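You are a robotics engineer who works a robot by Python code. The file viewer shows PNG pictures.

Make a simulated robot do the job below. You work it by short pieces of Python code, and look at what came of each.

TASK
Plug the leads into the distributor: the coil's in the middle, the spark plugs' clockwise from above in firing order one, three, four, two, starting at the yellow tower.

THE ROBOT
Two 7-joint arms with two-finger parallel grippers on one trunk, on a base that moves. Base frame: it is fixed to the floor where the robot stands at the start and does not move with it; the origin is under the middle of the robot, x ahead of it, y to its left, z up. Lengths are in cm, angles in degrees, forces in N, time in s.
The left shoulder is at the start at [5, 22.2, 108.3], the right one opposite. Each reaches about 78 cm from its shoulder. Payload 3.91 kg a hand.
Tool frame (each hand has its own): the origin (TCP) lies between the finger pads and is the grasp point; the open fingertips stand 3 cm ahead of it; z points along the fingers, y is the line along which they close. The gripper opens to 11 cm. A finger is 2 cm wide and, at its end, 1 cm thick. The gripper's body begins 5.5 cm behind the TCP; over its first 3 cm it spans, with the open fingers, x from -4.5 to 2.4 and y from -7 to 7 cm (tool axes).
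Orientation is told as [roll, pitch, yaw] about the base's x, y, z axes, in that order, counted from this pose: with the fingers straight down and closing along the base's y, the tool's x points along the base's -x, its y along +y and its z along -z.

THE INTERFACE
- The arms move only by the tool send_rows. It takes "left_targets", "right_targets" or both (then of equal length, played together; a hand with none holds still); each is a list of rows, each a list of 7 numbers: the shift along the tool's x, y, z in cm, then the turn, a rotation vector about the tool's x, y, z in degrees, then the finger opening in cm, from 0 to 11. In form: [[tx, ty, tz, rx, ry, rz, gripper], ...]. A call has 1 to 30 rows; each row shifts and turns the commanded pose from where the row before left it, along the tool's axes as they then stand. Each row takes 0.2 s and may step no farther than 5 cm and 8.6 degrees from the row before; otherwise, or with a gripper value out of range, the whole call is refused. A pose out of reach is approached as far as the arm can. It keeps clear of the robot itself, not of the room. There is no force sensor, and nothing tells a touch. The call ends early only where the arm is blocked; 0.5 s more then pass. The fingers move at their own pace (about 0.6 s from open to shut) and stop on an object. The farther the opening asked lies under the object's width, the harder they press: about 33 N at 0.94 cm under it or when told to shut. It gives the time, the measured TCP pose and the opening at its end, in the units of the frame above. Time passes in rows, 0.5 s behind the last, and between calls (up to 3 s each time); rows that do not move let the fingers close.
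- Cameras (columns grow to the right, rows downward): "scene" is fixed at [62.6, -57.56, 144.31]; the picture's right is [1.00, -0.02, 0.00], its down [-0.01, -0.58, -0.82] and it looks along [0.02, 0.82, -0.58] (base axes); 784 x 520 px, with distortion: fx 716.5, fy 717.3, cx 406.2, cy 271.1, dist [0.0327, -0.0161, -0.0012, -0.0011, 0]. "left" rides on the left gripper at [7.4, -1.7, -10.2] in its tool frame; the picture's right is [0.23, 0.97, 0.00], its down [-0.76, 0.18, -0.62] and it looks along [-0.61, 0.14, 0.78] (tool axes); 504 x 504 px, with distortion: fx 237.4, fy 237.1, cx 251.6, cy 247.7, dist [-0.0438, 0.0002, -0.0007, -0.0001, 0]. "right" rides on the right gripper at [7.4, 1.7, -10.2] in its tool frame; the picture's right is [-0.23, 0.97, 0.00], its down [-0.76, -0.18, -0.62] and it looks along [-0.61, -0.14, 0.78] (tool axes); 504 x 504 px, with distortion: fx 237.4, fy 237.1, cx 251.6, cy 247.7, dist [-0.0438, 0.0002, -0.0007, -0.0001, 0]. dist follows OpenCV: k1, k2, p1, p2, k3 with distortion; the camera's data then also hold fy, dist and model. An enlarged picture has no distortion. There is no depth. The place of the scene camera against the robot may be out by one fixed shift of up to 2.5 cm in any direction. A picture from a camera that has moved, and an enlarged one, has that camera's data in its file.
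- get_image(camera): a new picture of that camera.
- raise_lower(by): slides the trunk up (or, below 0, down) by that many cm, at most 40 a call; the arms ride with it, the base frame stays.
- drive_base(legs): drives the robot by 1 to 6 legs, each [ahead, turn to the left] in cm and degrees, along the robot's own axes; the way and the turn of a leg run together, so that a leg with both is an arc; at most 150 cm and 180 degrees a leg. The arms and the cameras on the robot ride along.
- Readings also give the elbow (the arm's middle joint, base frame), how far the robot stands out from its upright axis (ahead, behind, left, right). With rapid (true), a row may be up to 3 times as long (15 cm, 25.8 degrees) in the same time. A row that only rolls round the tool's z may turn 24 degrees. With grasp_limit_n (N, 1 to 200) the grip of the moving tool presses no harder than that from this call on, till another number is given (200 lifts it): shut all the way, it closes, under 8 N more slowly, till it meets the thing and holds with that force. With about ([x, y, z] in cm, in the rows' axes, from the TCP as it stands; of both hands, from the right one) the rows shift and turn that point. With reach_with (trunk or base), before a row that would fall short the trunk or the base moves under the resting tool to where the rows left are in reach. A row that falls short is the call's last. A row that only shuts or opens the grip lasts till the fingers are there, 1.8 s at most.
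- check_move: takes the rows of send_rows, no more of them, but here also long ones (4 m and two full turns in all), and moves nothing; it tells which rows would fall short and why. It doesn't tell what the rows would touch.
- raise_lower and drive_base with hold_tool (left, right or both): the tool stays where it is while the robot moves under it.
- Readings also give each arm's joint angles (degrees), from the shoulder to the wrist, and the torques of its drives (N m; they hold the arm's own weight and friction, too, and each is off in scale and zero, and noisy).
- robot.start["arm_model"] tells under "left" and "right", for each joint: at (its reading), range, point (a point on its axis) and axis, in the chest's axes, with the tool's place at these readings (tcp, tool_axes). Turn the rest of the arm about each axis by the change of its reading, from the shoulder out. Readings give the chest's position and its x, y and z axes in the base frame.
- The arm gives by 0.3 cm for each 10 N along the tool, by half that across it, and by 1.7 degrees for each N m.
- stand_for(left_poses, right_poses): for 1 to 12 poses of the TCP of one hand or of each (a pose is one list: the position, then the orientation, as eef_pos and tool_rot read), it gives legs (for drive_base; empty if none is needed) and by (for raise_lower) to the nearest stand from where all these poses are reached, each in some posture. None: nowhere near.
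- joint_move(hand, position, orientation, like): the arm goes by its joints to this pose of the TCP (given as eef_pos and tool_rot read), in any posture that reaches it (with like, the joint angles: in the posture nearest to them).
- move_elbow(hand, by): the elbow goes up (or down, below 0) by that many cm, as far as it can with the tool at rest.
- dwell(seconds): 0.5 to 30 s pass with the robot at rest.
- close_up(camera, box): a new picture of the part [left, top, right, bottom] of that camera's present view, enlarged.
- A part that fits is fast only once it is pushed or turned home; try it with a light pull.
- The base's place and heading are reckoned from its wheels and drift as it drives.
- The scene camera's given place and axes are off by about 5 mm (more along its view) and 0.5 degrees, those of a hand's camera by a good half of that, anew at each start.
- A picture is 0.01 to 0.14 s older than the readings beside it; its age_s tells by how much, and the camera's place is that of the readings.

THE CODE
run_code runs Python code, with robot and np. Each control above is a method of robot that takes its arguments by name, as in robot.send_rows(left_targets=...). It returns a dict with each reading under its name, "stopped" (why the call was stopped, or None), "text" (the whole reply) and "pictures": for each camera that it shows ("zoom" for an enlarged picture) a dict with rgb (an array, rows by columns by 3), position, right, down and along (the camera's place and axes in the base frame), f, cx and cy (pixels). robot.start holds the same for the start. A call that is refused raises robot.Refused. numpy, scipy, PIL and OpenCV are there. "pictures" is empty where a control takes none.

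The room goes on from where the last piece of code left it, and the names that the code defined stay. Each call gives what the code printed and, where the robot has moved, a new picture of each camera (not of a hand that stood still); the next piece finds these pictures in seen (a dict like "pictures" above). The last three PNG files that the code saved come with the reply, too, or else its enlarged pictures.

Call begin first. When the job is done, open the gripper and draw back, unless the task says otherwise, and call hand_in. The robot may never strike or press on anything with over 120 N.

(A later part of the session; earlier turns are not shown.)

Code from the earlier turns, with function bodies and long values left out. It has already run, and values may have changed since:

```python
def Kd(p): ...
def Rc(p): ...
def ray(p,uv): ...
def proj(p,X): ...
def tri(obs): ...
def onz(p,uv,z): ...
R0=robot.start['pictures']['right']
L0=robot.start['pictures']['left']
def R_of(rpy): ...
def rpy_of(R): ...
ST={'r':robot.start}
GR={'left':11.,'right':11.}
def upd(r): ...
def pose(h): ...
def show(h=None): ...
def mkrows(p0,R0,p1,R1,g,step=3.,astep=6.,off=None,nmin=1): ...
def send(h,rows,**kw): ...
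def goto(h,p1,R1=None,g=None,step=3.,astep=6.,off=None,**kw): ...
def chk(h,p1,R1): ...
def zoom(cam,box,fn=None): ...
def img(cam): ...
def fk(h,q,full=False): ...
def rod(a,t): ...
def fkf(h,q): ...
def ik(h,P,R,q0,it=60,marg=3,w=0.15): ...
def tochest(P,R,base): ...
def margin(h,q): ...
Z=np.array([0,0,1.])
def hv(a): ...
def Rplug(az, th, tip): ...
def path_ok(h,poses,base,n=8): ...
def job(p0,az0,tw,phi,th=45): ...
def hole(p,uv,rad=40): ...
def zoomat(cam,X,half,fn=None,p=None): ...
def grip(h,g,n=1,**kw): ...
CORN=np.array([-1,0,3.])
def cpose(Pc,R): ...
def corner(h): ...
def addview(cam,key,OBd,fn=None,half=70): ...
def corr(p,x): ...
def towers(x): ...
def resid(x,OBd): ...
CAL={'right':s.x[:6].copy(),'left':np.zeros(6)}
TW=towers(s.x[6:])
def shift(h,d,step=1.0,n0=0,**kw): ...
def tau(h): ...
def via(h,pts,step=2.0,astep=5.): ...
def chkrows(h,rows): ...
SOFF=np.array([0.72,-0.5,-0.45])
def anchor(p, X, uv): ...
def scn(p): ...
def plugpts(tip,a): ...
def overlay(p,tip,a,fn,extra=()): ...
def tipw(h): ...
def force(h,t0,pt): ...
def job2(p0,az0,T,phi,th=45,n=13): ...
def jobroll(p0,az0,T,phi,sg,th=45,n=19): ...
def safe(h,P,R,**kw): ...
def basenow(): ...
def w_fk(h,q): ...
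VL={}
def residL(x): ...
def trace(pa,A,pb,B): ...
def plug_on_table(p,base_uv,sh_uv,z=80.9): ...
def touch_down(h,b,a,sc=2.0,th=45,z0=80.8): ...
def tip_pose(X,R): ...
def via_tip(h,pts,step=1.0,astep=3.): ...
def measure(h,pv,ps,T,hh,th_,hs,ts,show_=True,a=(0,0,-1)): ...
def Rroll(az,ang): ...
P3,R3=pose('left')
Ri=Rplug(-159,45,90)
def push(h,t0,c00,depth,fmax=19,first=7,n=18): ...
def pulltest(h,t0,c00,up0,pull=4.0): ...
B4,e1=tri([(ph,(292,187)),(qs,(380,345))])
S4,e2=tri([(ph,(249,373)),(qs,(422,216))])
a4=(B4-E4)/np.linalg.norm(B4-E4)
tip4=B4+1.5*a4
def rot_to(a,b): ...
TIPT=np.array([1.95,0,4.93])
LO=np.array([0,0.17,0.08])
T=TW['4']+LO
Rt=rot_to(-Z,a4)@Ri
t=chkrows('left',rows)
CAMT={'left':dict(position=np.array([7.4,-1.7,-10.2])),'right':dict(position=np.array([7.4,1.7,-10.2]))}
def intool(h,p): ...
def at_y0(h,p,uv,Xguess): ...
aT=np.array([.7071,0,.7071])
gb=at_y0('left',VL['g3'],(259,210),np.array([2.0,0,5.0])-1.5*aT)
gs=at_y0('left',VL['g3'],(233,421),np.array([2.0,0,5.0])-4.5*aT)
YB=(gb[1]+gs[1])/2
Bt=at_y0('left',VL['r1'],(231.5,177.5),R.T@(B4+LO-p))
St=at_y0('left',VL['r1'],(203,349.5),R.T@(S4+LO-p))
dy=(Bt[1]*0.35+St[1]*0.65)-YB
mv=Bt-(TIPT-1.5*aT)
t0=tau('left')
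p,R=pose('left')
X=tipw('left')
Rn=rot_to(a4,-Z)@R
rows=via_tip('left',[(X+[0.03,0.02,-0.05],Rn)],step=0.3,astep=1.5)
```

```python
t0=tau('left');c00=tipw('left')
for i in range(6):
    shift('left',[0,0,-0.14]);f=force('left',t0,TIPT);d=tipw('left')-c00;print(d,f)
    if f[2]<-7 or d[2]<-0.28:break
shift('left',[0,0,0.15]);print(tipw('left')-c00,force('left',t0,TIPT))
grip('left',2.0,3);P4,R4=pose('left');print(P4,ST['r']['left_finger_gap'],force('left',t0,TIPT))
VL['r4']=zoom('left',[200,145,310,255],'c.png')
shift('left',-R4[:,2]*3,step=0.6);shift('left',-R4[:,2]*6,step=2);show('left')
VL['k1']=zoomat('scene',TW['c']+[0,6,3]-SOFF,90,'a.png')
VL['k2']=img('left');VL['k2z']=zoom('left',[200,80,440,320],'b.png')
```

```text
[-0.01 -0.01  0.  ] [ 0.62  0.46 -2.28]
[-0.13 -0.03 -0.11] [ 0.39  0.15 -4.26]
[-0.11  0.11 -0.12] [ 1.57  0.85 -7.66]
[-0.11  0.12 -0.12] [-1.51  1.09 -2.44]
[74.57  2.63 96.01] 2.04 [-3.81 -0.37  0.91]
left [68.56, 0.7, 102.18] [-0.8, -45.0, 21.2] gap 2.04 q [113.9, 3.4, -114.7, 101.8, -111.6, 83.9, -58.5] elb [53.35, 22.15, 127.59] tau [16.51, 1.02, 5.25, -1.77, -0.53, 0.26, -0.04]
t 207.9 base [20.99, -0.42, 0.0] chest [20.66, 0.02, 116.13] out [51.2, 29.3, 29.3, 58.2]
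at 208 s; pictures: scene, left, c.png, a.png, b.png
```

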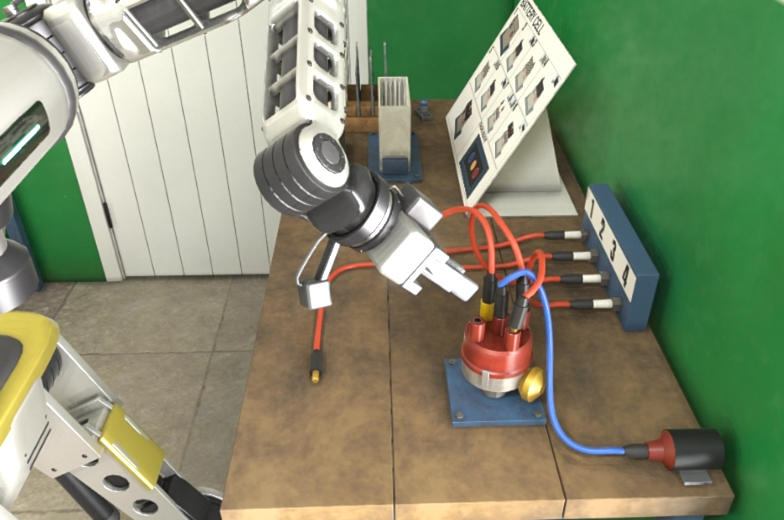

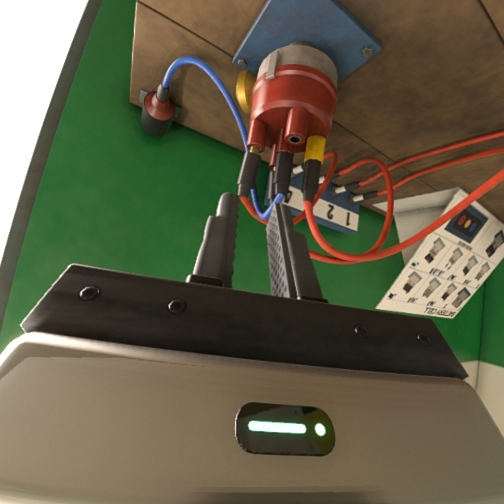

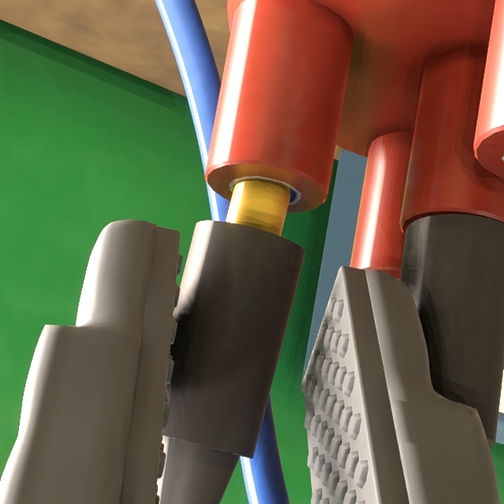

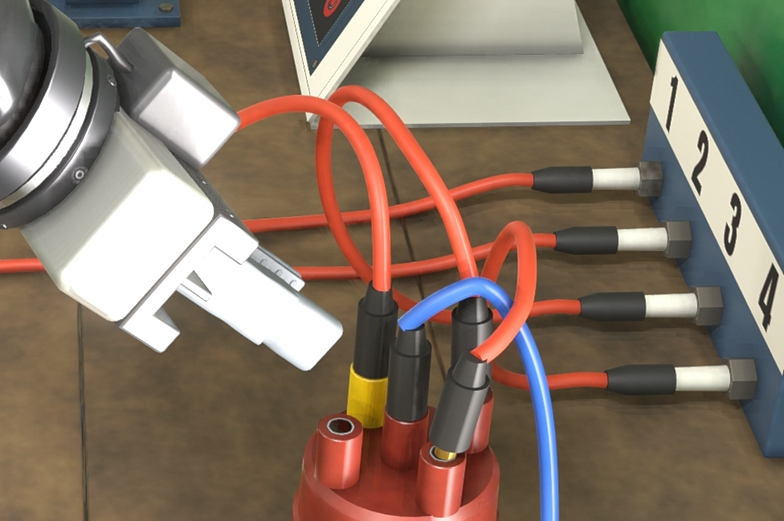

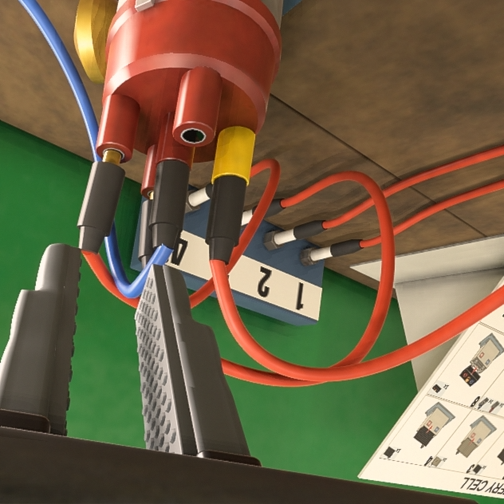

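```python
Lf=anchor(corr(VL['k2z'],CAL['left']),TW['2'],(194,135));Sf=anchor(scn(VL['k1']),TW['2'],(340,426))
def trace2(pa,A,pb,B):
    B=np.array(B,float);t=np.linspace(0,len(B)-1,200);Bs=np.c_[np.interp(t,range(len(B)),B[:,0]),np.interp(t,range(len(B)),B[:,1])]
    for a in A:
        c=[tri([(pa,a),(pb,b)]) for b in Bs];e=np.array([x[1][0] for x in c])
        ks=[k for k in range(200) if e[k]<0.15 and e[k]<=e[max(k-1,0)] and e[k]<=e[min(k+1,199)]]
        print(a,[(Bs[k].round().tolist(),c[k][0].round(1).tolist()) for k in ks])
print('lead3');trace2(Lf,[(230,369),(280,378),(320,374),(355,355),(380,310),(389,260),(380,200),(350,177),(300,195)],Sf,[(474,290),(455,215),(425,160),(385,112),(352,93),(330,110),(323,160),(335,220),(365,265),(405,300),(460,315),(530,310),(580,307)])
print('lead1');trace2(Lf,[(220,270),(232,320),(260,360),(310,376),(370,367),(430,338),(500,298)],Sf,[(381,290),(380,210),(365,145),(335,112),(300,102),(265,110),(238,122)])
print('lead4');trace2(Lf,[(95,265),(125,295),(200,297),(240,250),(272,185)],Sf,[(483,352),(505,330),(525,295),(529,255),(520,228),(505,240),(492,270),(490,330),(500,375),(540,383),(600,380)])
```

```text
lead3
(230, 369) [([413.0, 146.0], [76.0, 11.7, 100.9]), ([328.0, 184.0], [72.2, 8.1, 101.5])]
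(280, 378) [([385.0, 112.0], [75.2, 14.6, 100.8]), ([326.0, 140.0], [72.5, 11.5, 101.3])]
(320, 374) [([361.0, 98.0], [74.5, 16.9, 100.1]), ([359.0, 97.0], [74.4, 16.8, 100.2]), ([348.0, 96.0], [74.0, 16.4, 100.3]), ([347.0, 97.0], [73.9, 16.3, 100.3]), ([344.0, 99.0], [73.8, 16.1, 100.4]), ([342.0, 101.0], [73.7, 15.9, 100.4]), ([339.0, 103.0], [73.5, 15.7, 100.4]), ([337.0, 105.0], [73.4, 15.5, 100.5]), ([334.0, 107.0], [73.3, 15.3, 100.5]), ([330.0, 113.0], [73.0, 14.9, 100.5]), ([329.0, 116.0], [73.0, 14.8, 100.5])]
(355, 355) [([355.0, 95.0], [74.7, 20.1, 98.4]), ([348.0, 96.0], [74.4, 19.7, 98.5]), ([346.0, 98.0], [74.3, 19.5, 98.6]), ([343.0, 100.0], [74.1, 19.2, 98.6]), ([342.0, 101.0], [74.1, 19.1, 98.6]), ([339.0, 103.0], [73.9, 18.9, 98.7]), ([337.0, 105.0], [73.8, 18.7, 98.7]), ([335.0, 106.0], [73.7, 18.6, 98.7]), ([333.0, 108.0], [73.5, 18.3, 98.8])]
(380, 310) [([387.0, 114.0], [77.2, 26.1, 93.8]), ([325.0, 146.0], [73.6, 20.2, 95.7])]
(389, 260) [([425.0, 161.0], [80.2, 31.6, 87.8]), ([330.0, 194.0], [74.1, 21.6, 92.2]), ([331.0, 198.0], [74.1, 21.5, 92.2])]
(380, 200) [([464.0, 249.0], [83.3, 34.3, 80.4]), ([368.0, 268.0], [76.5, 23.7, 86.7])]
(350, 177) [([437.0, 309.0], [80.5, 25.7, 82.7])]
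(300, 195) [([454.0, 313.0], [80.1, 20.0, 86.6]), ([465.0, 315.0], [80.8, 20.7, 86.0]), ([469.0, 314.0], [81.0, 21.0, 85.8]), ([473.0, 314.0], [81.3, 21.3, 85.6]), ([478.0, 314.0], [81.6, 21.6, 85.4]), ([482.0, 313.0], [81.8, 21.9, 85.2]), ([486.0, 313.0], [82.1, 22.3, 85.0]), ([490.0, 313.0], [82.4, 22.6, 84.8]), ([494.0, 313.0], [82.7, 22.9, 84.5]), ([499.0, 312.0], [83.0, 23.2, 84.3]), ([503.0, 312.0], [83.2, 23.5, 84.1]), ([511.0, 311.0], [83.8, 24.2, 83.6]), ([516.0, 311.0], [84.1, 24.5, 83.4]), ([520.0, 311.0], [84.4, 24.9, 83.2]), ([524.0, 310.0], [84.7, 25.2, 83.0]), ([528.0, 310.0], [85.0, 25.5, 82.7]), ([532.0, 310.0], [85.2, 25.8, 82.5]), ([535.0, 310.0], [85.4, 26.1, 82.4]), ([538.0, 310.0], [85.7, 26.3, 82.2]), ([541.0, 309.0], [85.9, 26.6, 82.0]), ([544.0, 309.0], [86.1, 26.8, 81.8]), ([547.0, 309.0], [86.3, 27.1, 81.7]), ([550.0, 309.0], [86.5, 27.3, 81.5]), ([556.0, 308.0], [87.0, 27.8, 81.1]), ([559.0, 308.0], [87.2, 28.1, 81.0]), ([562.0, 308.0], [87.4, 28.3, 80.8]), ([565.0, 308.0], [87.7, 28.6, 80.6]), ([568.0, 308.0], [87.9, 28.9, 80.4]), ([571.0, 308.0], [88.1, 29.1, 80.2]), ([574.0, 307.0], [88.4, 29.4, 80.1]), ([577.0, 307.0], [88.6, 29.7, 79.9])]
lead1
(220, 270) [([381.0, 276.0], [74.7, 9.0, 96.6])]
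(232, 320) [([380.0, 213.0], [74.6, 10.2, 98.8])]
(260, 360) [([367.0, 155.0], [74.2, 11.9, 100.4])]
(310, 376) [([338.0, 115.0], [73.3, 14.5, 100.7])]
(370, 367) [([300.0, 102.0], [72.0, 17.4, 99.6]), ([298.0, 103.0], [71.9, 17.2, 99.7]), ([292.0, 104.0], [71.7, 16.9, 99.8]), ([288.0, 105.0], [71.5, 16.7, 99.9]), ([283.0, 106.0], [71.3, 16.3, 99.9])]
(430, 338) [([277.0, 107.0], [71.4, 21.3, 97.2]), ([267.0, 110.0], [71.0, 20.5, 97.5]), ([264.0, 110.0], [70.8, 20.3, 97.5]), ([263.0, 111.0], [70.8, 20.2, 97.5]), ([262.0, 111.0], [70.7, 20.1, 97.6]), ([261.0, 112.0], [70.7, 20.0, 97.6]), ([260.0, 112.0], [70.6, 19.9, 97.6]), ([258.0, 113.0], [70.5, 19.8, 97.7]), ([258.0, 113.0], [70.5, 19.7, 97.7]), ([256.0, 114.0], [70.4, 19.6, 97.7]), ([254.0, 115.0], [70.3, 19.4, 97.8]), ([253.0, 115.0], [70.3, 19.4, 97.8]), ([252.0, 116.0], [70.2, 19.2, 97.8]), ([251.0, 116.0], [70.2, 19.1, 97.9]), ([249.0, 117.0], [70.1, 19.0, 97.9]), ([249.0, 117.0], [70.1, 18.9, 97.9]), ([247.0, 118.0], [70.0, 18.8, 98.0]), ([246.0, 118.0], [70.0, 18.7, 98.0]), ([245.0, 119.0], [69.9, 18.6, 98.0]), ([243.0, 120.0], [69.8, 18.4, 98.1]), ([242.0, 120.0], [69.8, 18.4, 98.1]), ([240.0, 121.0], [69.7, 18.2, 98.1]), ([240.0, 121.0], [69.7, 18.2, 98.2]), ([238.0, 122.0], [69.6, 18.0, 98.2])]
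(500, 298) [([242.0, 120.0], [70.2, 25.9, 93.8]), ([240.0, 121.0], [70.2, 25.7, 93.9]), ([239.0, 122.0], [70.1, 25.5, 94.0]), ([238.0, 122.0], [70.0, 25.4, 94.0])]
lead4
(95, 265) [([497.0, 338.0], [78.4, 4.2, 97.0]), ([498.0, 337.0], [78.5, 4.2, 97.0]), ([492.0, 338.0], [78.2, 4.1, 97.1])]
(125, 295) [([526.0, 281.0], [80.0, 7.1, 97.6]), ([492.0, 284.0], [78.5, 6.2, 98.1])]
(200, 297) [([520.0, 229.0], [81.0, 13.1, 95.9]), ([518.0, 229.0], [80.9, 13.0, 96.0]), ([516.0, 231.0], [80.8, 12.9, 96.0]), ([508.0, 237.0], [80.4, 12.5, 96.1])]
(240, 250) [([528.0, 266.0], [82.6, 17.4, 91.0]), ([492.0, 272.0], [80.6, 15.6, 92.1])]
(272, 185) [([492.0, 343.0], [81.8, 18.8, 85.7]), ([493.0, 343.0], [81.8, 18.9, 85.6])]
at 208 s; pictures: none, as the robot has not moved
```

```python
GR['left']=2.05
def run(h,rows):
    t=chkrows(h,rows);print(t,len(rows))
    if 'every' in t: send(h,rows);return True
    return False
ok=run('left',via('left',[([66,2,105],Rplug(-155,45,80)),([63,10,107],Rplug(-120,45,45)),([64,16,106],Rroll(-87,0))],step=3,astep=6))
ok=ok and run('left',via('left',[([68,18,107],Rroll(-87,-90)),([74,19,108],Rroll(-87,-180))],step=3,astep=7))
R3n=Rplug(93,45,90);X3=P3+R3@TIPT;print(X3,X3-TW['3'])
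ok=ok and run('left',via_tip('left',[(X3-R3n[:,2]*14,R3n)],step=1.5))
show('left')
VL['q1']=zoom('left',[170,80,340,250],'a.png')
VL['q1s']=zoomat('scene',TW['c']+[2,4,4]-SOFF,66,'b.png')
```

```text
every row is in reach 22
every row is in reach 26
[78.23  7.26 91.41] [-0.06  0.23 -0.77]
every row is in reach 4
left [77.61, 19.32, 106.15] [0.2, -45.1, -87.4] gap 2.04 q [106.1, 39.5, -115.1, 61.3, -27.6, 70.5, 100.2] elb [48.9, 39.9, 122.59] tau [20.62, -1.13, 5.79, -1.15, 0.52, -0.3, -0.01]
t 219.7 base [20.99, -0.42, 0.0] chest [20.85, -0.15, 116.36] out [62.4, 29.3, 46.6, 58.2]
at 220 s; pictures: scene, left, a.png, b.png
```

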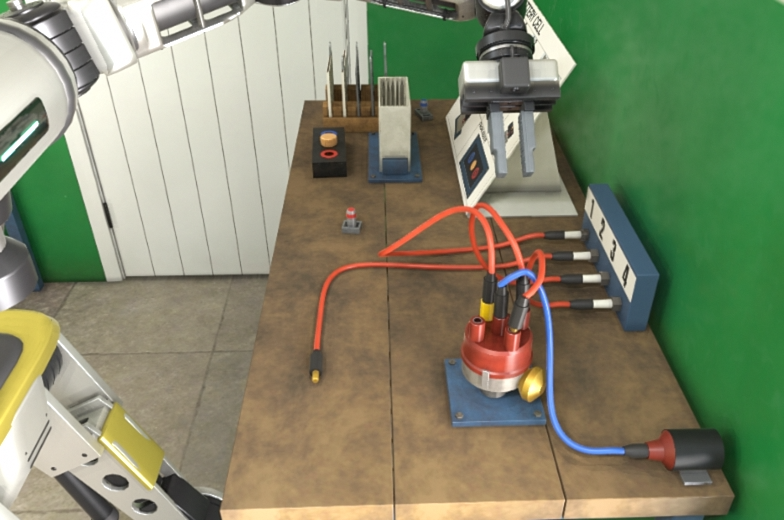

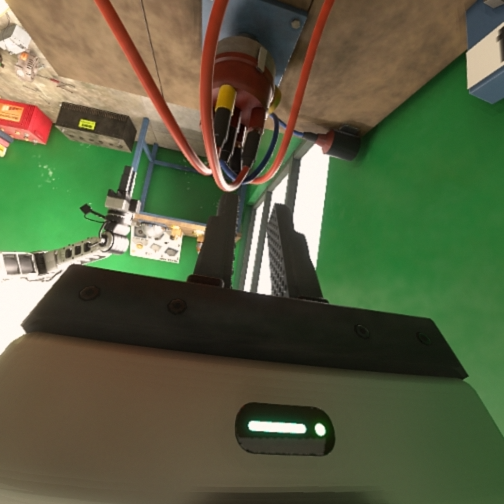

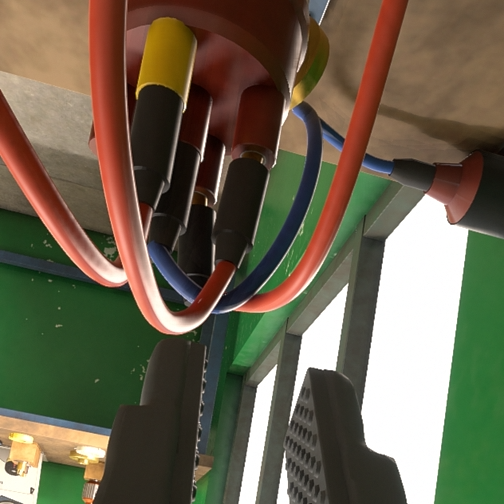

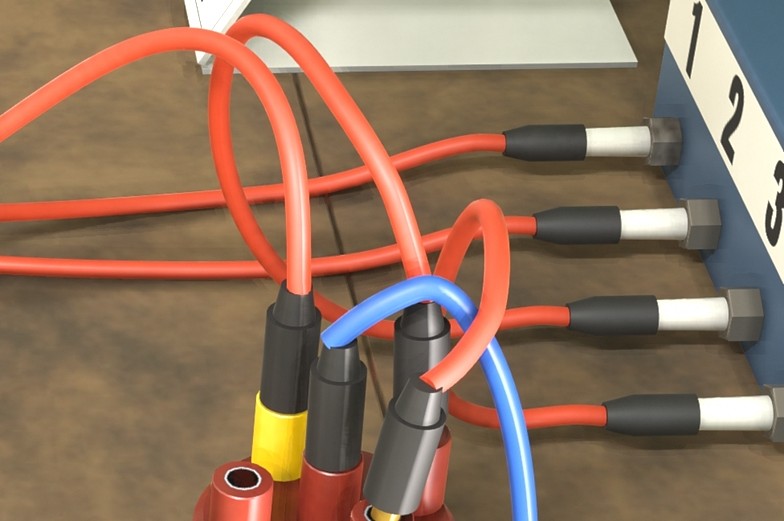

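```python
ph=anchor(corr(VL['q1'],CAL['left']),TW['3'],(255,153));qs=anchor(scn(VL['q1s']),TW['2'],(241,478))
print('offs',ph['position']-corr(VL['q1'],CAL['left'])['position'])
trace2(ph,[(228,268),(205,305),(175,325),(145,295),(120,220),(108,130),(107,50)],qs,[(424,300),(418,275),(405,225),(375,160),(330,85),(290,40),(255,25),(230,45),(220,100),(230,180),(262,260),(310,305)])
trace2(ph,[(245,305),(285,295),(315,255),(345,185),(370,100)],qs,[(432,383),(470,350),(492,305),(498,250),(490,212),(475,208),(455,240),(445,290),(450,380),(480,410)])
print('sh',tri([(ph,(232,246)),(qs,(421,332))]),TW['3'])
VL['q2']=zoom('left',[225,115,285,175],'a.png')
```

```text
offs [-0.05 -0.12  0.17]
(228, 268) [([424.0, 300.0], [78.0, 7.0, 97.0]), ([424.0, 299.0], [78.0, 7.1, 97.0]), ([423.0, 297.0], [78.0, 7.1, 97.0]), ([423.0, 296.0], [78.0, 7.2, 97.0]), ([423.0, 294.0], [78.0, 7.2, 97.0]), ([422.0, 293.0], [78.0, 7.2, 97.1]), ([422.0, 292.0], [78.0, 7.3, 97.1]), ([422.0, 290.0], [78.0, 7.3, 97.1]), ([421.0, 289.0], [78.0, 7.4, 97.1]), ([421.0, 288.0], [78.0, 7.4, 97.1]), ([421.0, 286.0], [78.0, 7.4, 97.2]), ([420.0, 285.0], [78.0, 7.5, 97.2]), ([420.0, 283.0], [78.0, 7.5, 97.2]), ([420.0, 282.0], [78.0, 7.6, 97.2]), ([419.0, 281.0], [77.9, 7.6, 97.2]), ([419.0, 279.0], [77.9, 7.6, 97.2]), ([419.0, 278.0], [77.9, 7.7, 97.3]), ([418.0, 277.0], [77.9, 7.7, 97.3]), ([418.0, 275.0], [77.9, 7.8, 97.3]), ([417.0, 272.0], [77.9, 7.8, 97.3]), ([417.0, 270.0], [77.9, 7.9, 97.4]), ([416.0, 267.0], [77.9, 8.0, 97.4]), ([415.0, 264.0], [77.9, 8.1, 97.5]), ([414.0, 261.0], [77.9, 8.2, 97.5]), ([413.0, 256.0], [77.9, 8.3, 97.6]), ([412.0, 253.0], [77.8, 8.4, 97.6]), ([412.0, 250.0], [77.8, 8.5, 97.7]), ([411.0, 248.0], [77.8, 8.6, 97.7]), ([410.0, 245.0], [77.8, 8.7, 97.7]), ([409.0, 242.0], [77.8,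 8.8, 97.8]), ([409.0, 239.0], [77.8, 8.9, 97.8]), ([408.0, 237.0], [77.8, 8.9, 97.9]), ([407.0, 234.0], [77.8, 9.0, 97.9]), ([407.0, 231.0], [77.8, 9.1, 97.9]), ([406.0, 228.0], [77.7, 9.2, 98.0]), ([404.0, 222.0], [77.7, 9.4, 98.1])]
(205, 305) [([424.0, 300.0], [77.6, 5.6, 98.0]), ([424.0, 299.0], [77.6, 5.6, 98.0]), ([423.0, 297.0], [77.6, 5.6, 98.0]), ([423.0, 296.0], [77.6, 5.7, 98.1]), ([423.0, 294.0], [77.6, 5.7, 98.1]), ([422.0, 293.0], [77.6, 5.8, 98.1]), ([422.0, 292.0], [77.6, 5.8, 98.1]), ([422.0, 290.0], [77.6, 5.8, 98.1]), ([421.0, 289.0], [77.6, 5.9, 98.1]), ([421.0, 288.0], [77.6, 5.9, 98.2]), ([421.0, 286.0], [77.6, 6.0, 98.2]), ([420.0, 285.0], [77.6, 6.0, 98.2]), ([420.0, 283.0], [77.6, 6.1, 98.2]), ([420.0, 282.0], [77.6, 6.1, 98.2]), ([419.0, 281.0], [77.6, 6.1, 98.2]), ([419.0, 279.0], [77.5, 6.2, 98.3]), ([419.0, 278.0], [77.5, 6.2, 98.3]), ([418.0, 277.0], [77.5, 6.3, 98.3]), ([417.0, 272.0], [77.5, 6.4, 98.3]), ([417.0, 270.0], [77.5, 6.5, 98.4]), ([416.0, 267.0], [77.5, 6.6, 98.4]), ([415.0, 264.0], [77.5, 6.7, 98.4]), ([414.0, 261.0], [77.5, 6.7, 98.5]), ([414.0, 259.0], [77.5, 6.8, 98.5]), ([413.0, 256.0], [77.5, 6.9, 98.6]), ([412.0, 253.0], [77.5, 7.0, 98.6]), ([411.0, 248.0], [77.4, 7.2, 98.7]), ([410.0, 245.0], [77.4, 7.3, 98.7]), ([409.0, 242.0], [77.4, 7.4, 98.7]), ([409.0, 239.0], [77.4, 7.4, 98.8]), ([408.0, 237.0], [77.4, 7.5, 98.8]), ([407.0, 234.0], [77.4, 7.6, 98.8]), ([407.0, 231.0], [77.4, 7.7, 98.9]), ([406.0, 228.0], [77.4, 7.8, 98.9]), ([395.0, 204.0], [77.2, 8.6, 99.2])]
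(175, 325) [([358.0, 132.0], [76.3, 10.1, 100.7])]
(145, 295) [([309.0, 61.0], [75.2, 13.2, 101.2])]
(120, 220) [([268.0, 30.0], [74.3, 16.0, 100.6]), ([273.0, 270.0], [73.9, 8.6, 97.0])]
(108, 130) [([243.0, 34.0], [73.8, 17.6, 99.6]), ([239.0, 203.0], [73.4, 12.8, 96.5])]
(107, 50) [([232.0, 43.0], [73.6, 18.6, 98.7]), ([231.0, 44.0], [73.6, 18.6, 98.6]), ([229.0, 49.0], [73.6, 18.5, 98.5]), ([228.0, 55.0], [73.5, 18.3, 98.4]), ([226.0, 64.0], [73.5, 18.1, 98.2]), ([225.0, 73.0], [73.4, 17.8, 98.0]), ([224.0, 80.0], [73.4, 17.7, 97.9]), ([223.0, 86.0], [73.4, 17.5, 97.8]), ([221.0, 95.0], [73.3, 17.2, 97.6]), ([226.0, 145.0], [73.3, 15.9, 96.6]), ([226.0, 150.0], [73.3, 15.8, 96.5])]
(245, 305) [([479.0, 332.0], [79.2, 4.9, 97.3]), ([453.0, 248.0], [78.8, 7.5, 98.4]), ([453.0, 250.0], [78.8, 7.5, 98.4])]
(285, 295) [([497.0, 258.0], [80.2, 7.8, 97.8]), ([497.0, 247.0], [80.1, 8.1, 98.0]), ([497.0, 244.0], [80.1, 8.2, 98.0]), ([496.0, 242.0], [80.1, 8.3, 98.0]), ([496.0, 239.0], [80.1, 8.4, 98.1]), ([495.0, 237.0], [80.1, 8.4, 98.1]), ([495.0, 233.0], [80.1, 8.5, 98.2]), ([494.0, 232.0], [80.1, 8.6, 98.2]), ([493.0, 228.0], [80.1, 8.7, 98.2]), ([493.0, 227.0], [80.1, 8.7, 98.3]), ([492.0, 223.0], [80.0, 8.8, 98.3]), ([492.0, 221.0], [80.0, 8.9, 98.3]), ([491.0, 218.0], [80.0, 9.0, 98.4]), ([491.0, 216.0], [80.0, 9.0, 98.4]), ([490.0, 213.0], [80.0, 9.1, 98.5]), ([488.0, 211.0], [80.0, 9.2, 98.5]), ([484.0, 210.0], [79.9, 9.3, 98.5]), ([480.0, 209.0], [79.9, 9.3, 98.5]), ([479.0, 209.0], [79.8, 9.4, 98.5]), ([475.0, 208.0], [79.8, 9.4, 98.5])]
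(315, 255) [([498.0, 249.0], [80.6, 9.6, 96.9]), ([497.0, 245.0], [80.6, 9.7, 97.0]), ([497.0, 244.0], [80.6, 9.7, 97.0]), ([496.0, 242.0], [80.6, 9.8, 97.0]), ([496.0, 239.0], [80.6, 9.9, 97.1]), ([495.0, 235.0], [80.5, 10.0, 97.1]), ([495.0, 233.0], [80.5, 10.0, 97.2]), ([494.0, 230.0], [80.5, 10.1, 97.2]), ([493.0, 228.0], [80.5, 10.2, 97.3]), ([493.0, 225.0], [80.5, 10.3, 97.3]), ([492.0, 221.0], [80.5, 10.4, 97.4]), ([492.0, 220.0], [80.5, 10.4, 97.4]), ([491.0, 216.0], [80.4, 10.5, 97.4]), ([491.0, 214.0], [80.4, 10.6, 97.5]), ([490.0, 212.0], [80.4, 10.6, 97.5]), ([486.0, 211.0], [80.3, 10.7, 97.5]), ([484.0, 210.0], [80.3, 10.7, 97.5]), ([481.0, 210.0], [80.3, 10.8, 97.5]), ([477.0, 209.0], [80.2, 10.8, 97.6])]
(345, 185) [([495.0, 281.0], [80.9, 10.8, 94.9]), ([495.0, 278.0], [80.9, 10.9, 95.0]), ([479.0, 209.0], [80.5, 12.7, 96.2]), ([472.0, 213.0], [80.4, 12.7, 96.1])]
(370, 100) [([484.0, 322.0], [81.1, 11.9, 92.6]), ([457.0, 236.0], [80.4, 14.1, 94.3]), ([457.0, 238.0], [80.4, 14.0, 94.3])]
sh (array([78.02,  6.84, 95.97]), [0.02, 0.02]) [78.29  7.03 92.19]
at 220 s; pictures: a.png
```

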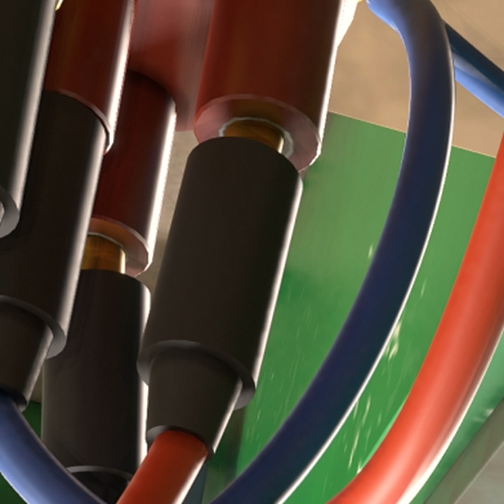

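```python
X3=np.array([78.15,7.15,91.45])
t0=tau('left')
run('left',via_tip('left',[(X3-R3n[:,2]*7,R3n)],step=1.0));print(tipw('left')-(X3-R3n[:,2]*7))
VL['q3s']=zoomat('scene',TW['c']+[2,4,4]-SOFF,66,'c.png')
run('left',via_tip('left',[(X3-R3n[:,2]*2.5,R3n)],step=0.6));print(tipw('left')-(X3-R3n[:,2]*2.5),force('left',t0,CORN))
VL['q4']=zoom('left',[200,135,310,245],'a.png')
VL['q4s']=zoomat('scene',TW['c']+[2,2,3]-SOFF,55,'b.png')
```

```text
every row is in reach 8
[-0.02  0.05  0.05]
every row is in reach 8
[ 0.01 -0.02 -0.06] [-0.43  0.9   0.89]
at 224 s; pictures: scene, left, c.png, a.png, b.png
```

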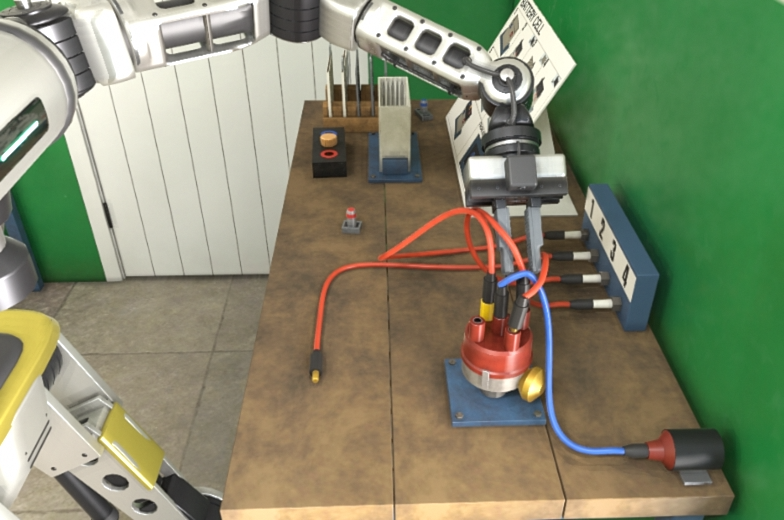

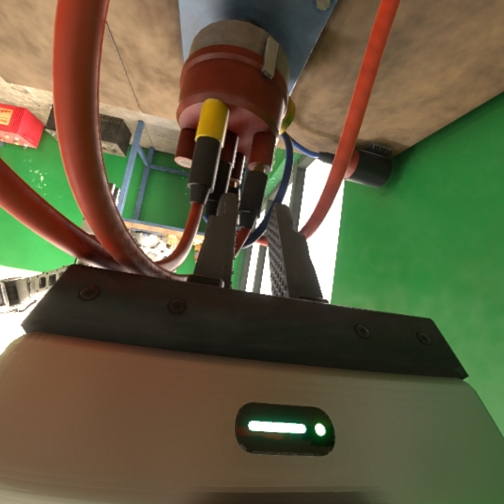

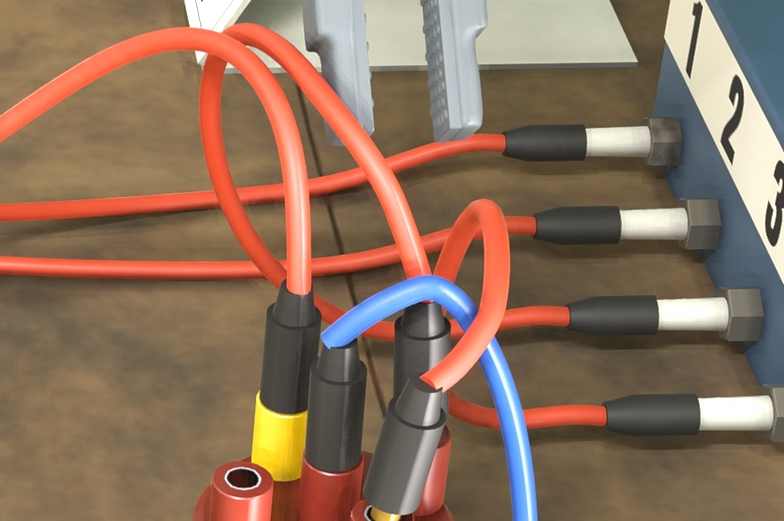

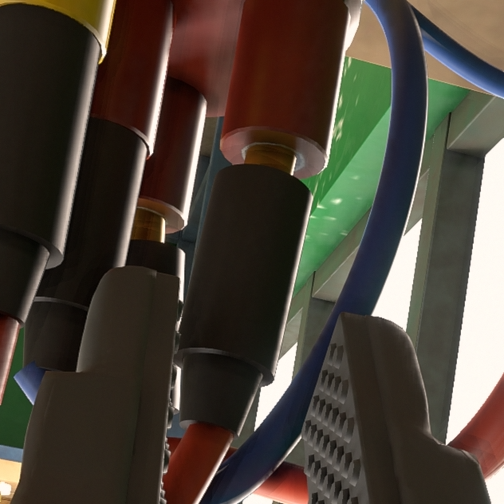

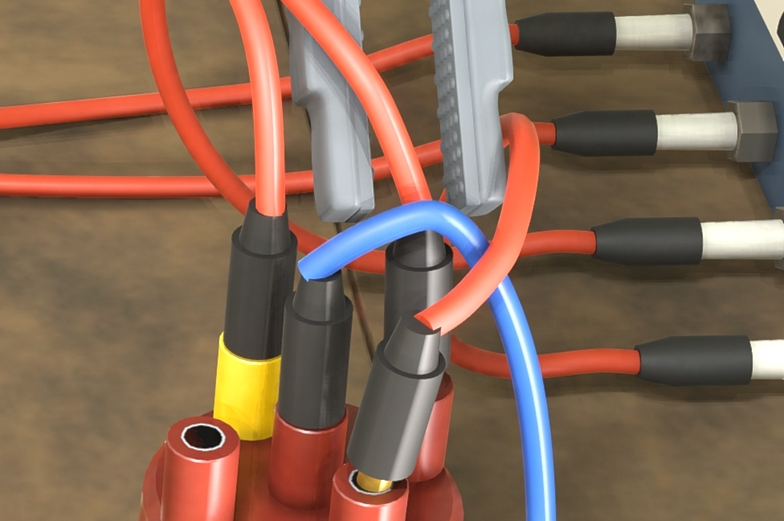

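```python
p,R=pose('left');Bg=X3+[0,0,1.5];Sg=X3+[0,0,4.5]
Bt=at_y0('left',VL['q4'],(264.5,181),R.T@(Bg-p));St=at_y0('left',VL['q4'],(225,369),R.T@(Sg-p));print(Bt,St,R.T@(Bg-p),R.T@(Sg-p))
dy=(Bt[1]*0.4+St[1]*0.6)-YB;mv=Bt-(TIPT-1.5*aT);mv[1]=dy;print(mv)
shift('left',R@np.array([mv[0],mv[1],0]),step=0.5);t0=tau('left')
shift('left',R@np.array([0,0,mv[2]-0.1]),step=0.4);print(force('left',t0,CORN),tipw('left')-X3)
VL['q5']=zoom('left',[200,145,310,255],'a.png')
VL['q5s']=zoomat('scene',TW['c']+[2,1,2]-SOFF,44,'b.png')
```

```text
[1.13 0.13 6.4 ] [-1.11  0.01  4.28] [ 0.86 -0.01  6.31] [-1.26 -0.    4.19]
[ 0.24 -0.04  2.53]
[ 1.15 -4.95 -3.52] [ 0.02  0.34 -0.14]
at 227 s; pictures: scene, left, a.png, b.png
```

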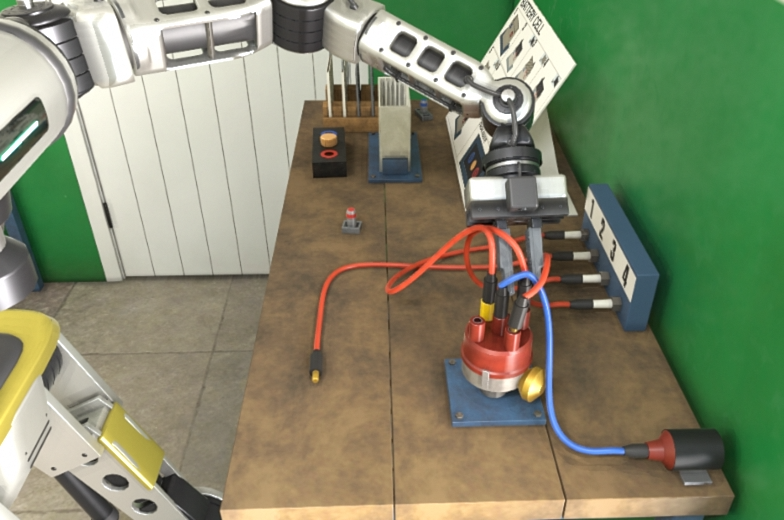

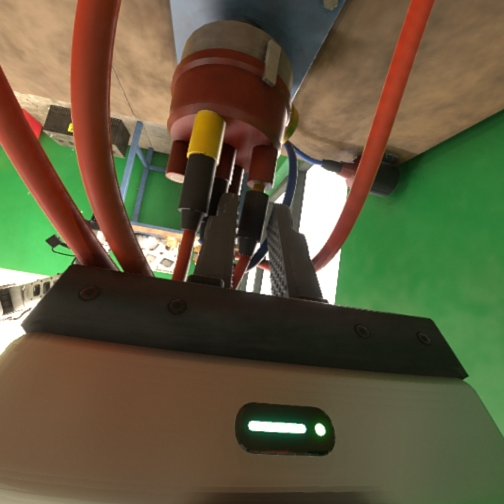

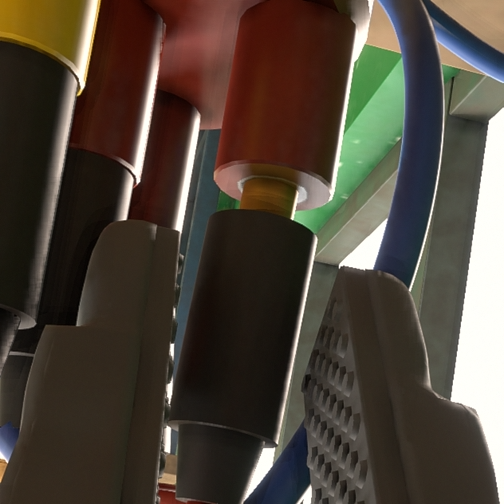

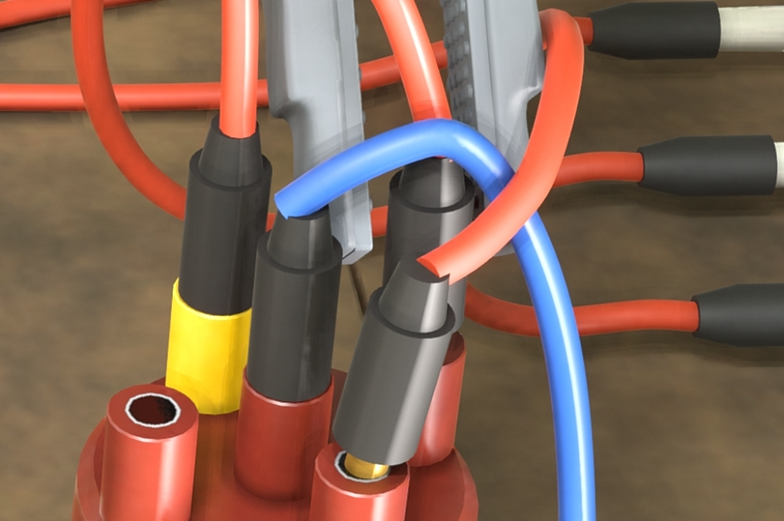

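```python
grip('left',1.7,2);grip('left',0.0,3);print(ST['r']['left_finger_gap'],force('left',t0,TIPT))
t0=tau('left');c00=tipw('left')
VL['q6']=zoom('left',[200,145,310,255],'c.png')
for i in range(10):
    shift('left',[0,0,-0.22]);f=force('left',t0,TIPT);d=tipw('left')-c00;print(d,f,ST['r']['left_tool_rot'])
    if np.linalg.norm(f)>19:break
N3=i+1
VL['q7']=zoom('left',[200,145,310,255],'a.png')
VL['q7s']=zoomat('scene',TW['c']+[2,1,2]-SOFF,44,'b.png')
```

```text
1.44 [-1.21 -0.64 -0.03]
[0.02 0.   0.  ] [ 0.99 -1.01 -4.02] [0.5, -45.2, -87.4]
[ 0.03  0.   -0.01] [ 1.5  -1.48 -7.11] [0.6, -45.4, -87.6]
[ 0.26  0.06 -0.29] [ 1.97 -1.56 -9.58] [0.6, -45.6, -87.5]
[ 0.21 -0.02 -0.11] [  2.52  -1.89 -12.18] [0.5, -45.7, -87.4]
[ 0.18 -0.09 -0.28] [  1.93  -2.21 -15.63] [0.6, -45.8, -87.4]
[ 0.14  0.05 -0.6 ] [  0.97  -1.38 -12.77] [0.5, -45.6, -87.2]
[ 0.14  0.06 -0.61] [  1.97  -2.86 -16.97] [0.6, -45.6, -87.3]
[ 0.15  0.06 -0.62] [  2.69  -3.58 -20.52] [0.6, -45.7, -87.4]
at 235 s; pictures: scene, left, c.png, a.png, b.png
```

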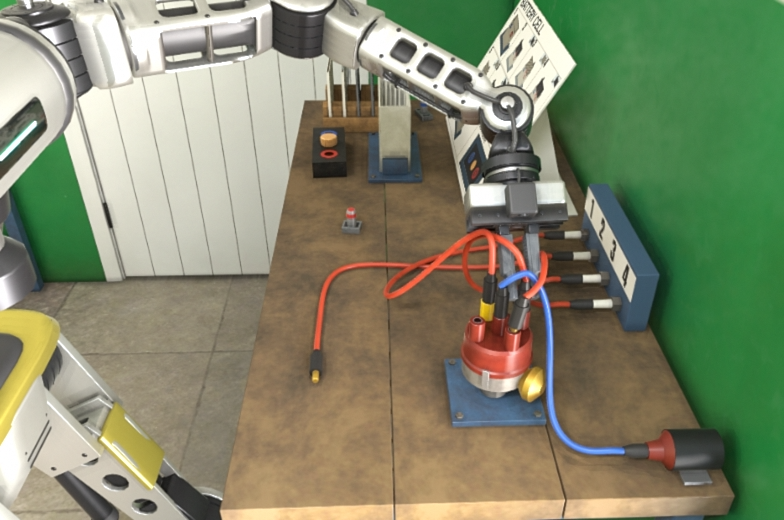

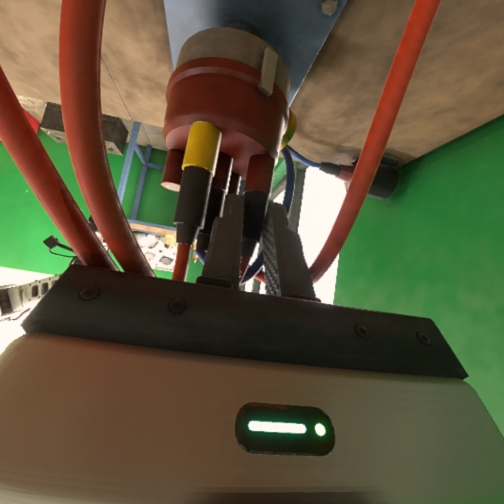

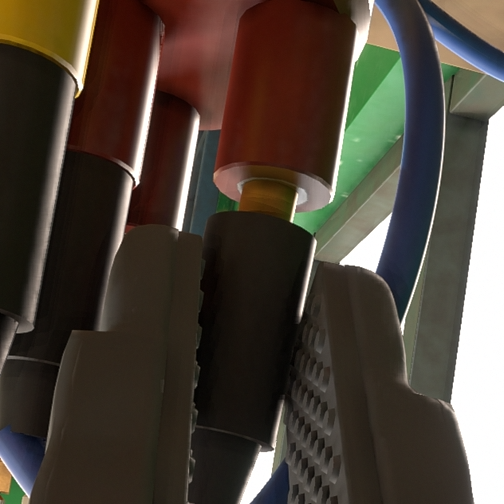

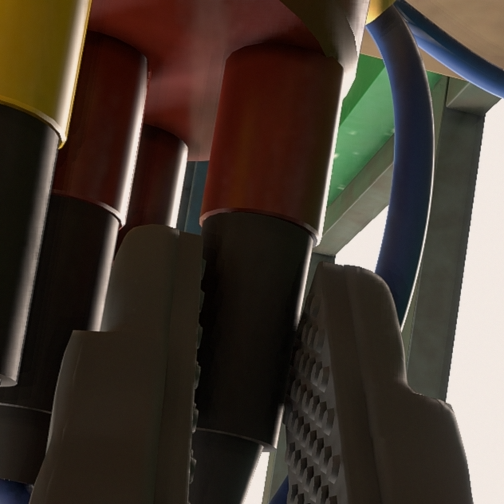

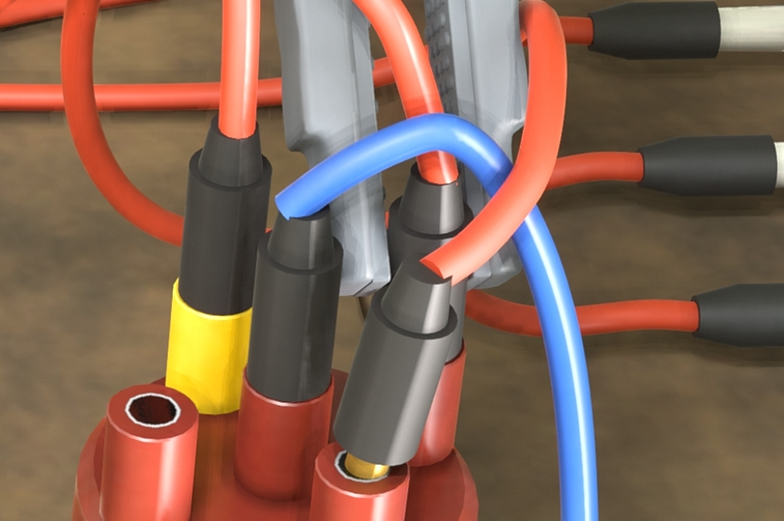

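```python
pulltest('left',t0,c00,0.8,pull=4.5)
grip('left',1.95,3);P3,R3=pose('left');print(P3,ST['r']['left_finger_gap'],force('left',t0,TIPT))
VL['q8']=zoom('left',[200,145,310,255],'c.png')
shift('left',-R3[:,2]*4,step=0.6);shift('left',-R3[:,2]*10,step=1.2);show('left')
VL['k1']=zoomat('scene',TW['c']+[-2,6,2]-SOFF,100,'a.png')
VL['k2']=zoomat('left',TW['c']+[0,0,2],60,'b.png')
```

```text
[ 0.16  0.05 -0.62] [ 0.05 -0.83 -4.84]
[ 0.15  0.07 -0.62] [-0.73 -0.24 -1.24]
[ 0.16  0.07 -0.62] [-1.85  1.46  1.42]
[ 0.15  0.07 -0.61] [-0.42  0.64  3.  ]
[ 0.16  0.08 -0.61] [-1.63  2.18 12.5 ]
back [ 0.16  0.08 -0.58] [-0.66  0.06  9.15]
back [ 0.17  0.08 -0.58] [-0.51 -0.15  6.85]
back [ 0.16  0.09 -0.58] [-0.27 -0.85  3.7 ]
back [ 0.16  0.08 -0.58] [-2.02 -0.9  -2.19]
[78.05  9.62 95.37] 1.92 [ 0.92 -1.61 -2.53]
left [77.41, 19.35, 105.15] [-0.1, -45.1, -86.5] gap 1.91 q [106.1, 39.9, -116.3, 62.3, -26.9, 69.3, 99.9] elb [48.97, 39.97, 121.9] tau [20.21, -1.8, 5.74, -1.34, 0.59, -0.18, -0.01]
t 245.3 base [20.99, -0.42, 0.0] chest [20.63, 0.01, 116.1] out [62.3, 29.3, 46.8, 58.2]
at 245 s; pictures: scene, left, c.png, a.png, b.png
```

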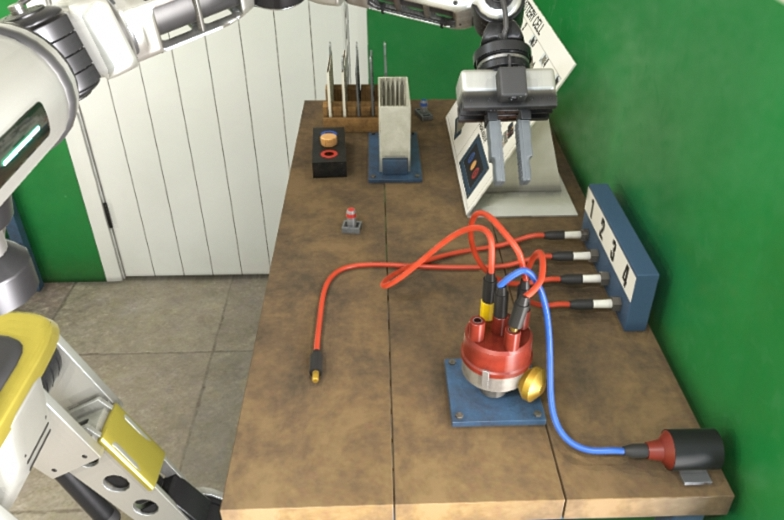

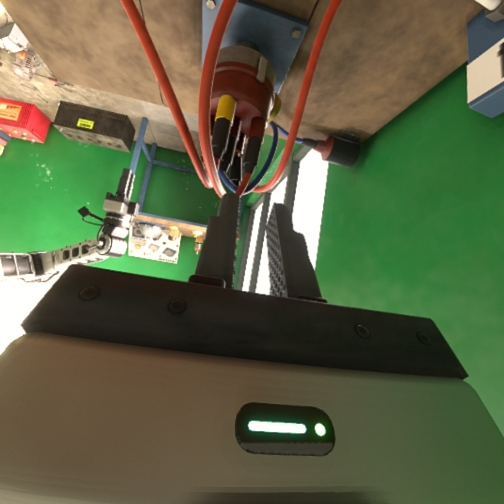

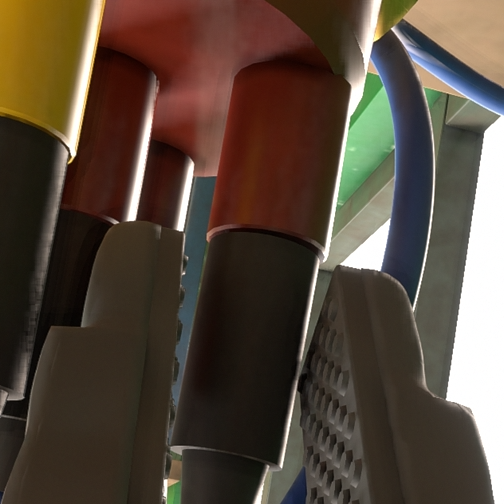

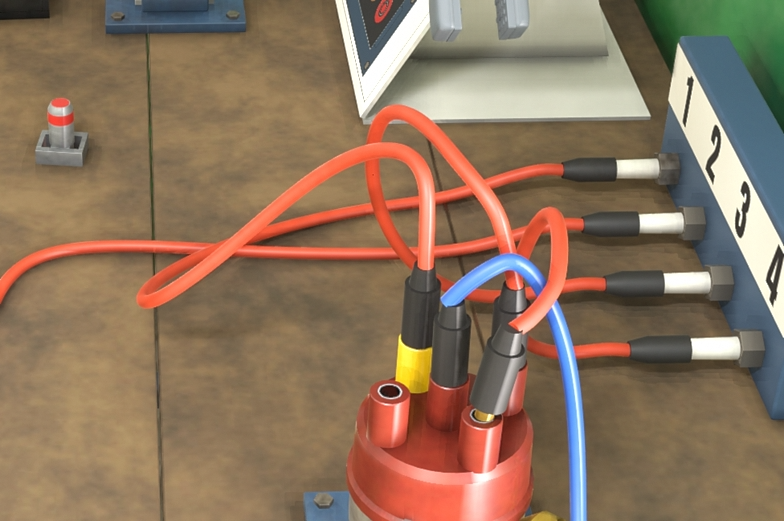

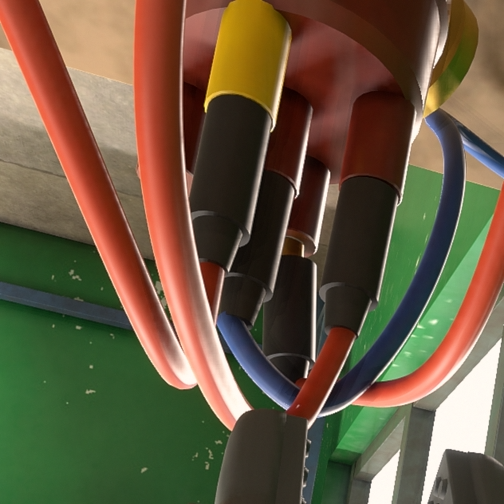

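```python
GR['left']=2.2
shift('left',[-1,2,4],step=2)
ok=run('left',via('left',[([68,18,107],Rroll(-87,-90)),([64,16,106],Rroll(-87,0))],step=3,astep=7))
Ri=Rplug(-159,45,90)
ok=ok and run('left',via('left',[([63,10,107],Rplug(-120,45,45)),([66,2,105],Rplug(-155,45,80))],step=3,astep=6))
ok=ok and run('left',via_tip('left',[(TW['4']+LO-[0,0,0.8]-Ri[:,2]*6,Ri)],step=1.5))
show('left')
VL['p4']=zoomat('left',TW['4']+[0.5,0,2],45,'a.png')
VL['p4s']=zoomat('scene',TW['4']+[0.5,1,2]-SOFF,44,'b.png')
```

```text
every row is in reach 26
every row is in reach 19
every row is in reach 8
left [70.81, 1.35, 100.43] [-0.4, -44.8, 21.2] gap 2.24 q [110.8, 3.9, -116.5, 98.0, -114.1, 81.6, -60.7] elb [53.95, 22.45, 125.99] tau [17.65, 1.67, 5.05, -1.31, -0.71, 0.1, -0.01]
t 258.2 base [20.99, -0.42, 0.0] chest [20.63, -0.11, 116.41] out [53.3, 29.3, 29.3, 58.2]
at 258 s; pictures: scene, left, a.png, b.png
```

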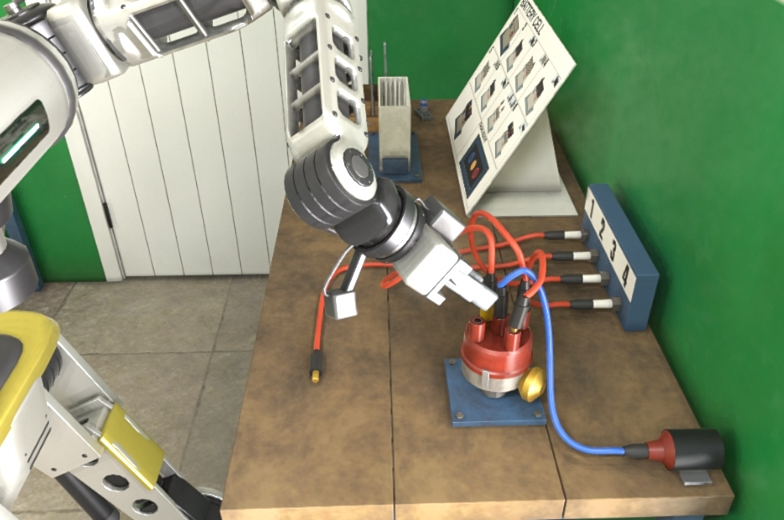

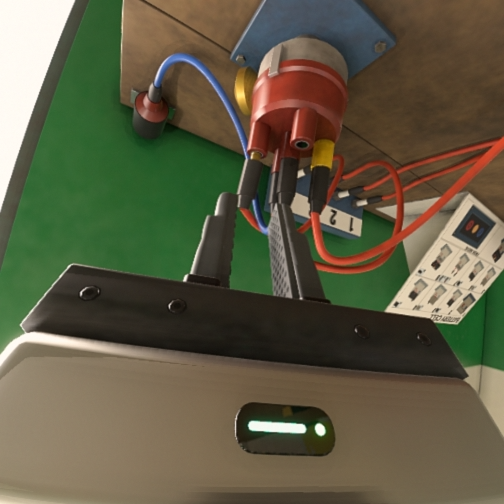

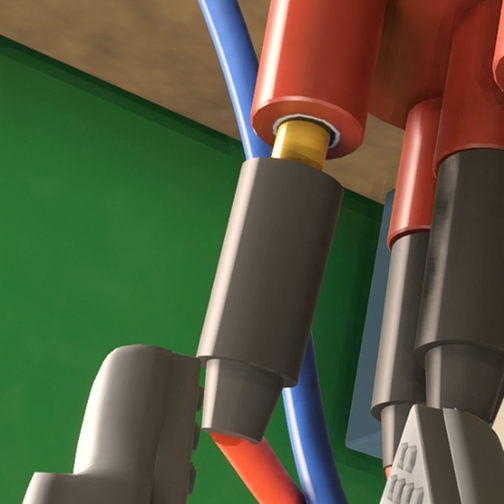

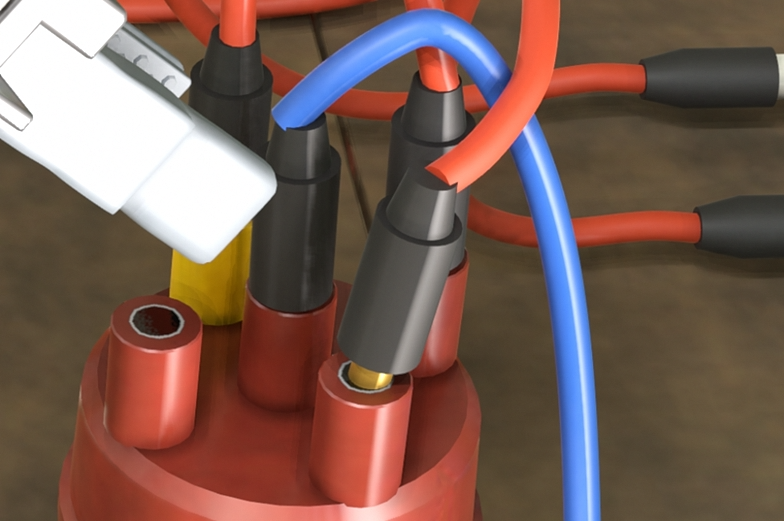

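```python
T=TW['4']
ph=anchor(corr(VL['p4'],CAL['left']),T,(308,131));qs=anchor(scn(VL['p4s']),T,(365,376))
B4,e1=tri([(ph,(294,174.5)),(qs,(378.5,348))]);S4,e2=tri([(ph,(247,370.5)),(qs,(420,219))]);E4,e3=tri([(ph,(231,435)),(qs,(433,178))])
print(B4-T,S4-T,E4-T,e1,e2,e3,np.linalg.norm(S4-B4))
a4=(B4-E4)/np.linalg.norm(B4-E4);print(a4,np.degrees(np.arccos(-a4[2])));tip4=B4+1.5*a4;print(tip4-T)
T=TW['4']+LO;Rt=rot_to(-Z,a4)@Ri;X=tip4+LO
run('left',via_tip('left',[(X-Rt[:,2]*5.5,Rt),(X-Rt[:,2]*2.5,Rt)],step=0.8,astep=2))
print(tipw('left')-(X-Rt[:,2]*2.5))
VL['r1']=zoom('left',[205,135,325,255],'a.png')
```

```text
[0.2  0.   0.66] [0.71 0.05 3.67] [0.85 0.03 4.66] [0.02, 0.02] [0.04, 0.04] [0.02, 0.02] 3.060476173423439
[-0.16 -0.01 -0.99] 9.300674255782754
[-0.05 -0.01 -0.82]
every row is in reach 9
[-0.09 -0.24  0.09]
at 260 s; pictures: scene, left, a.png
```

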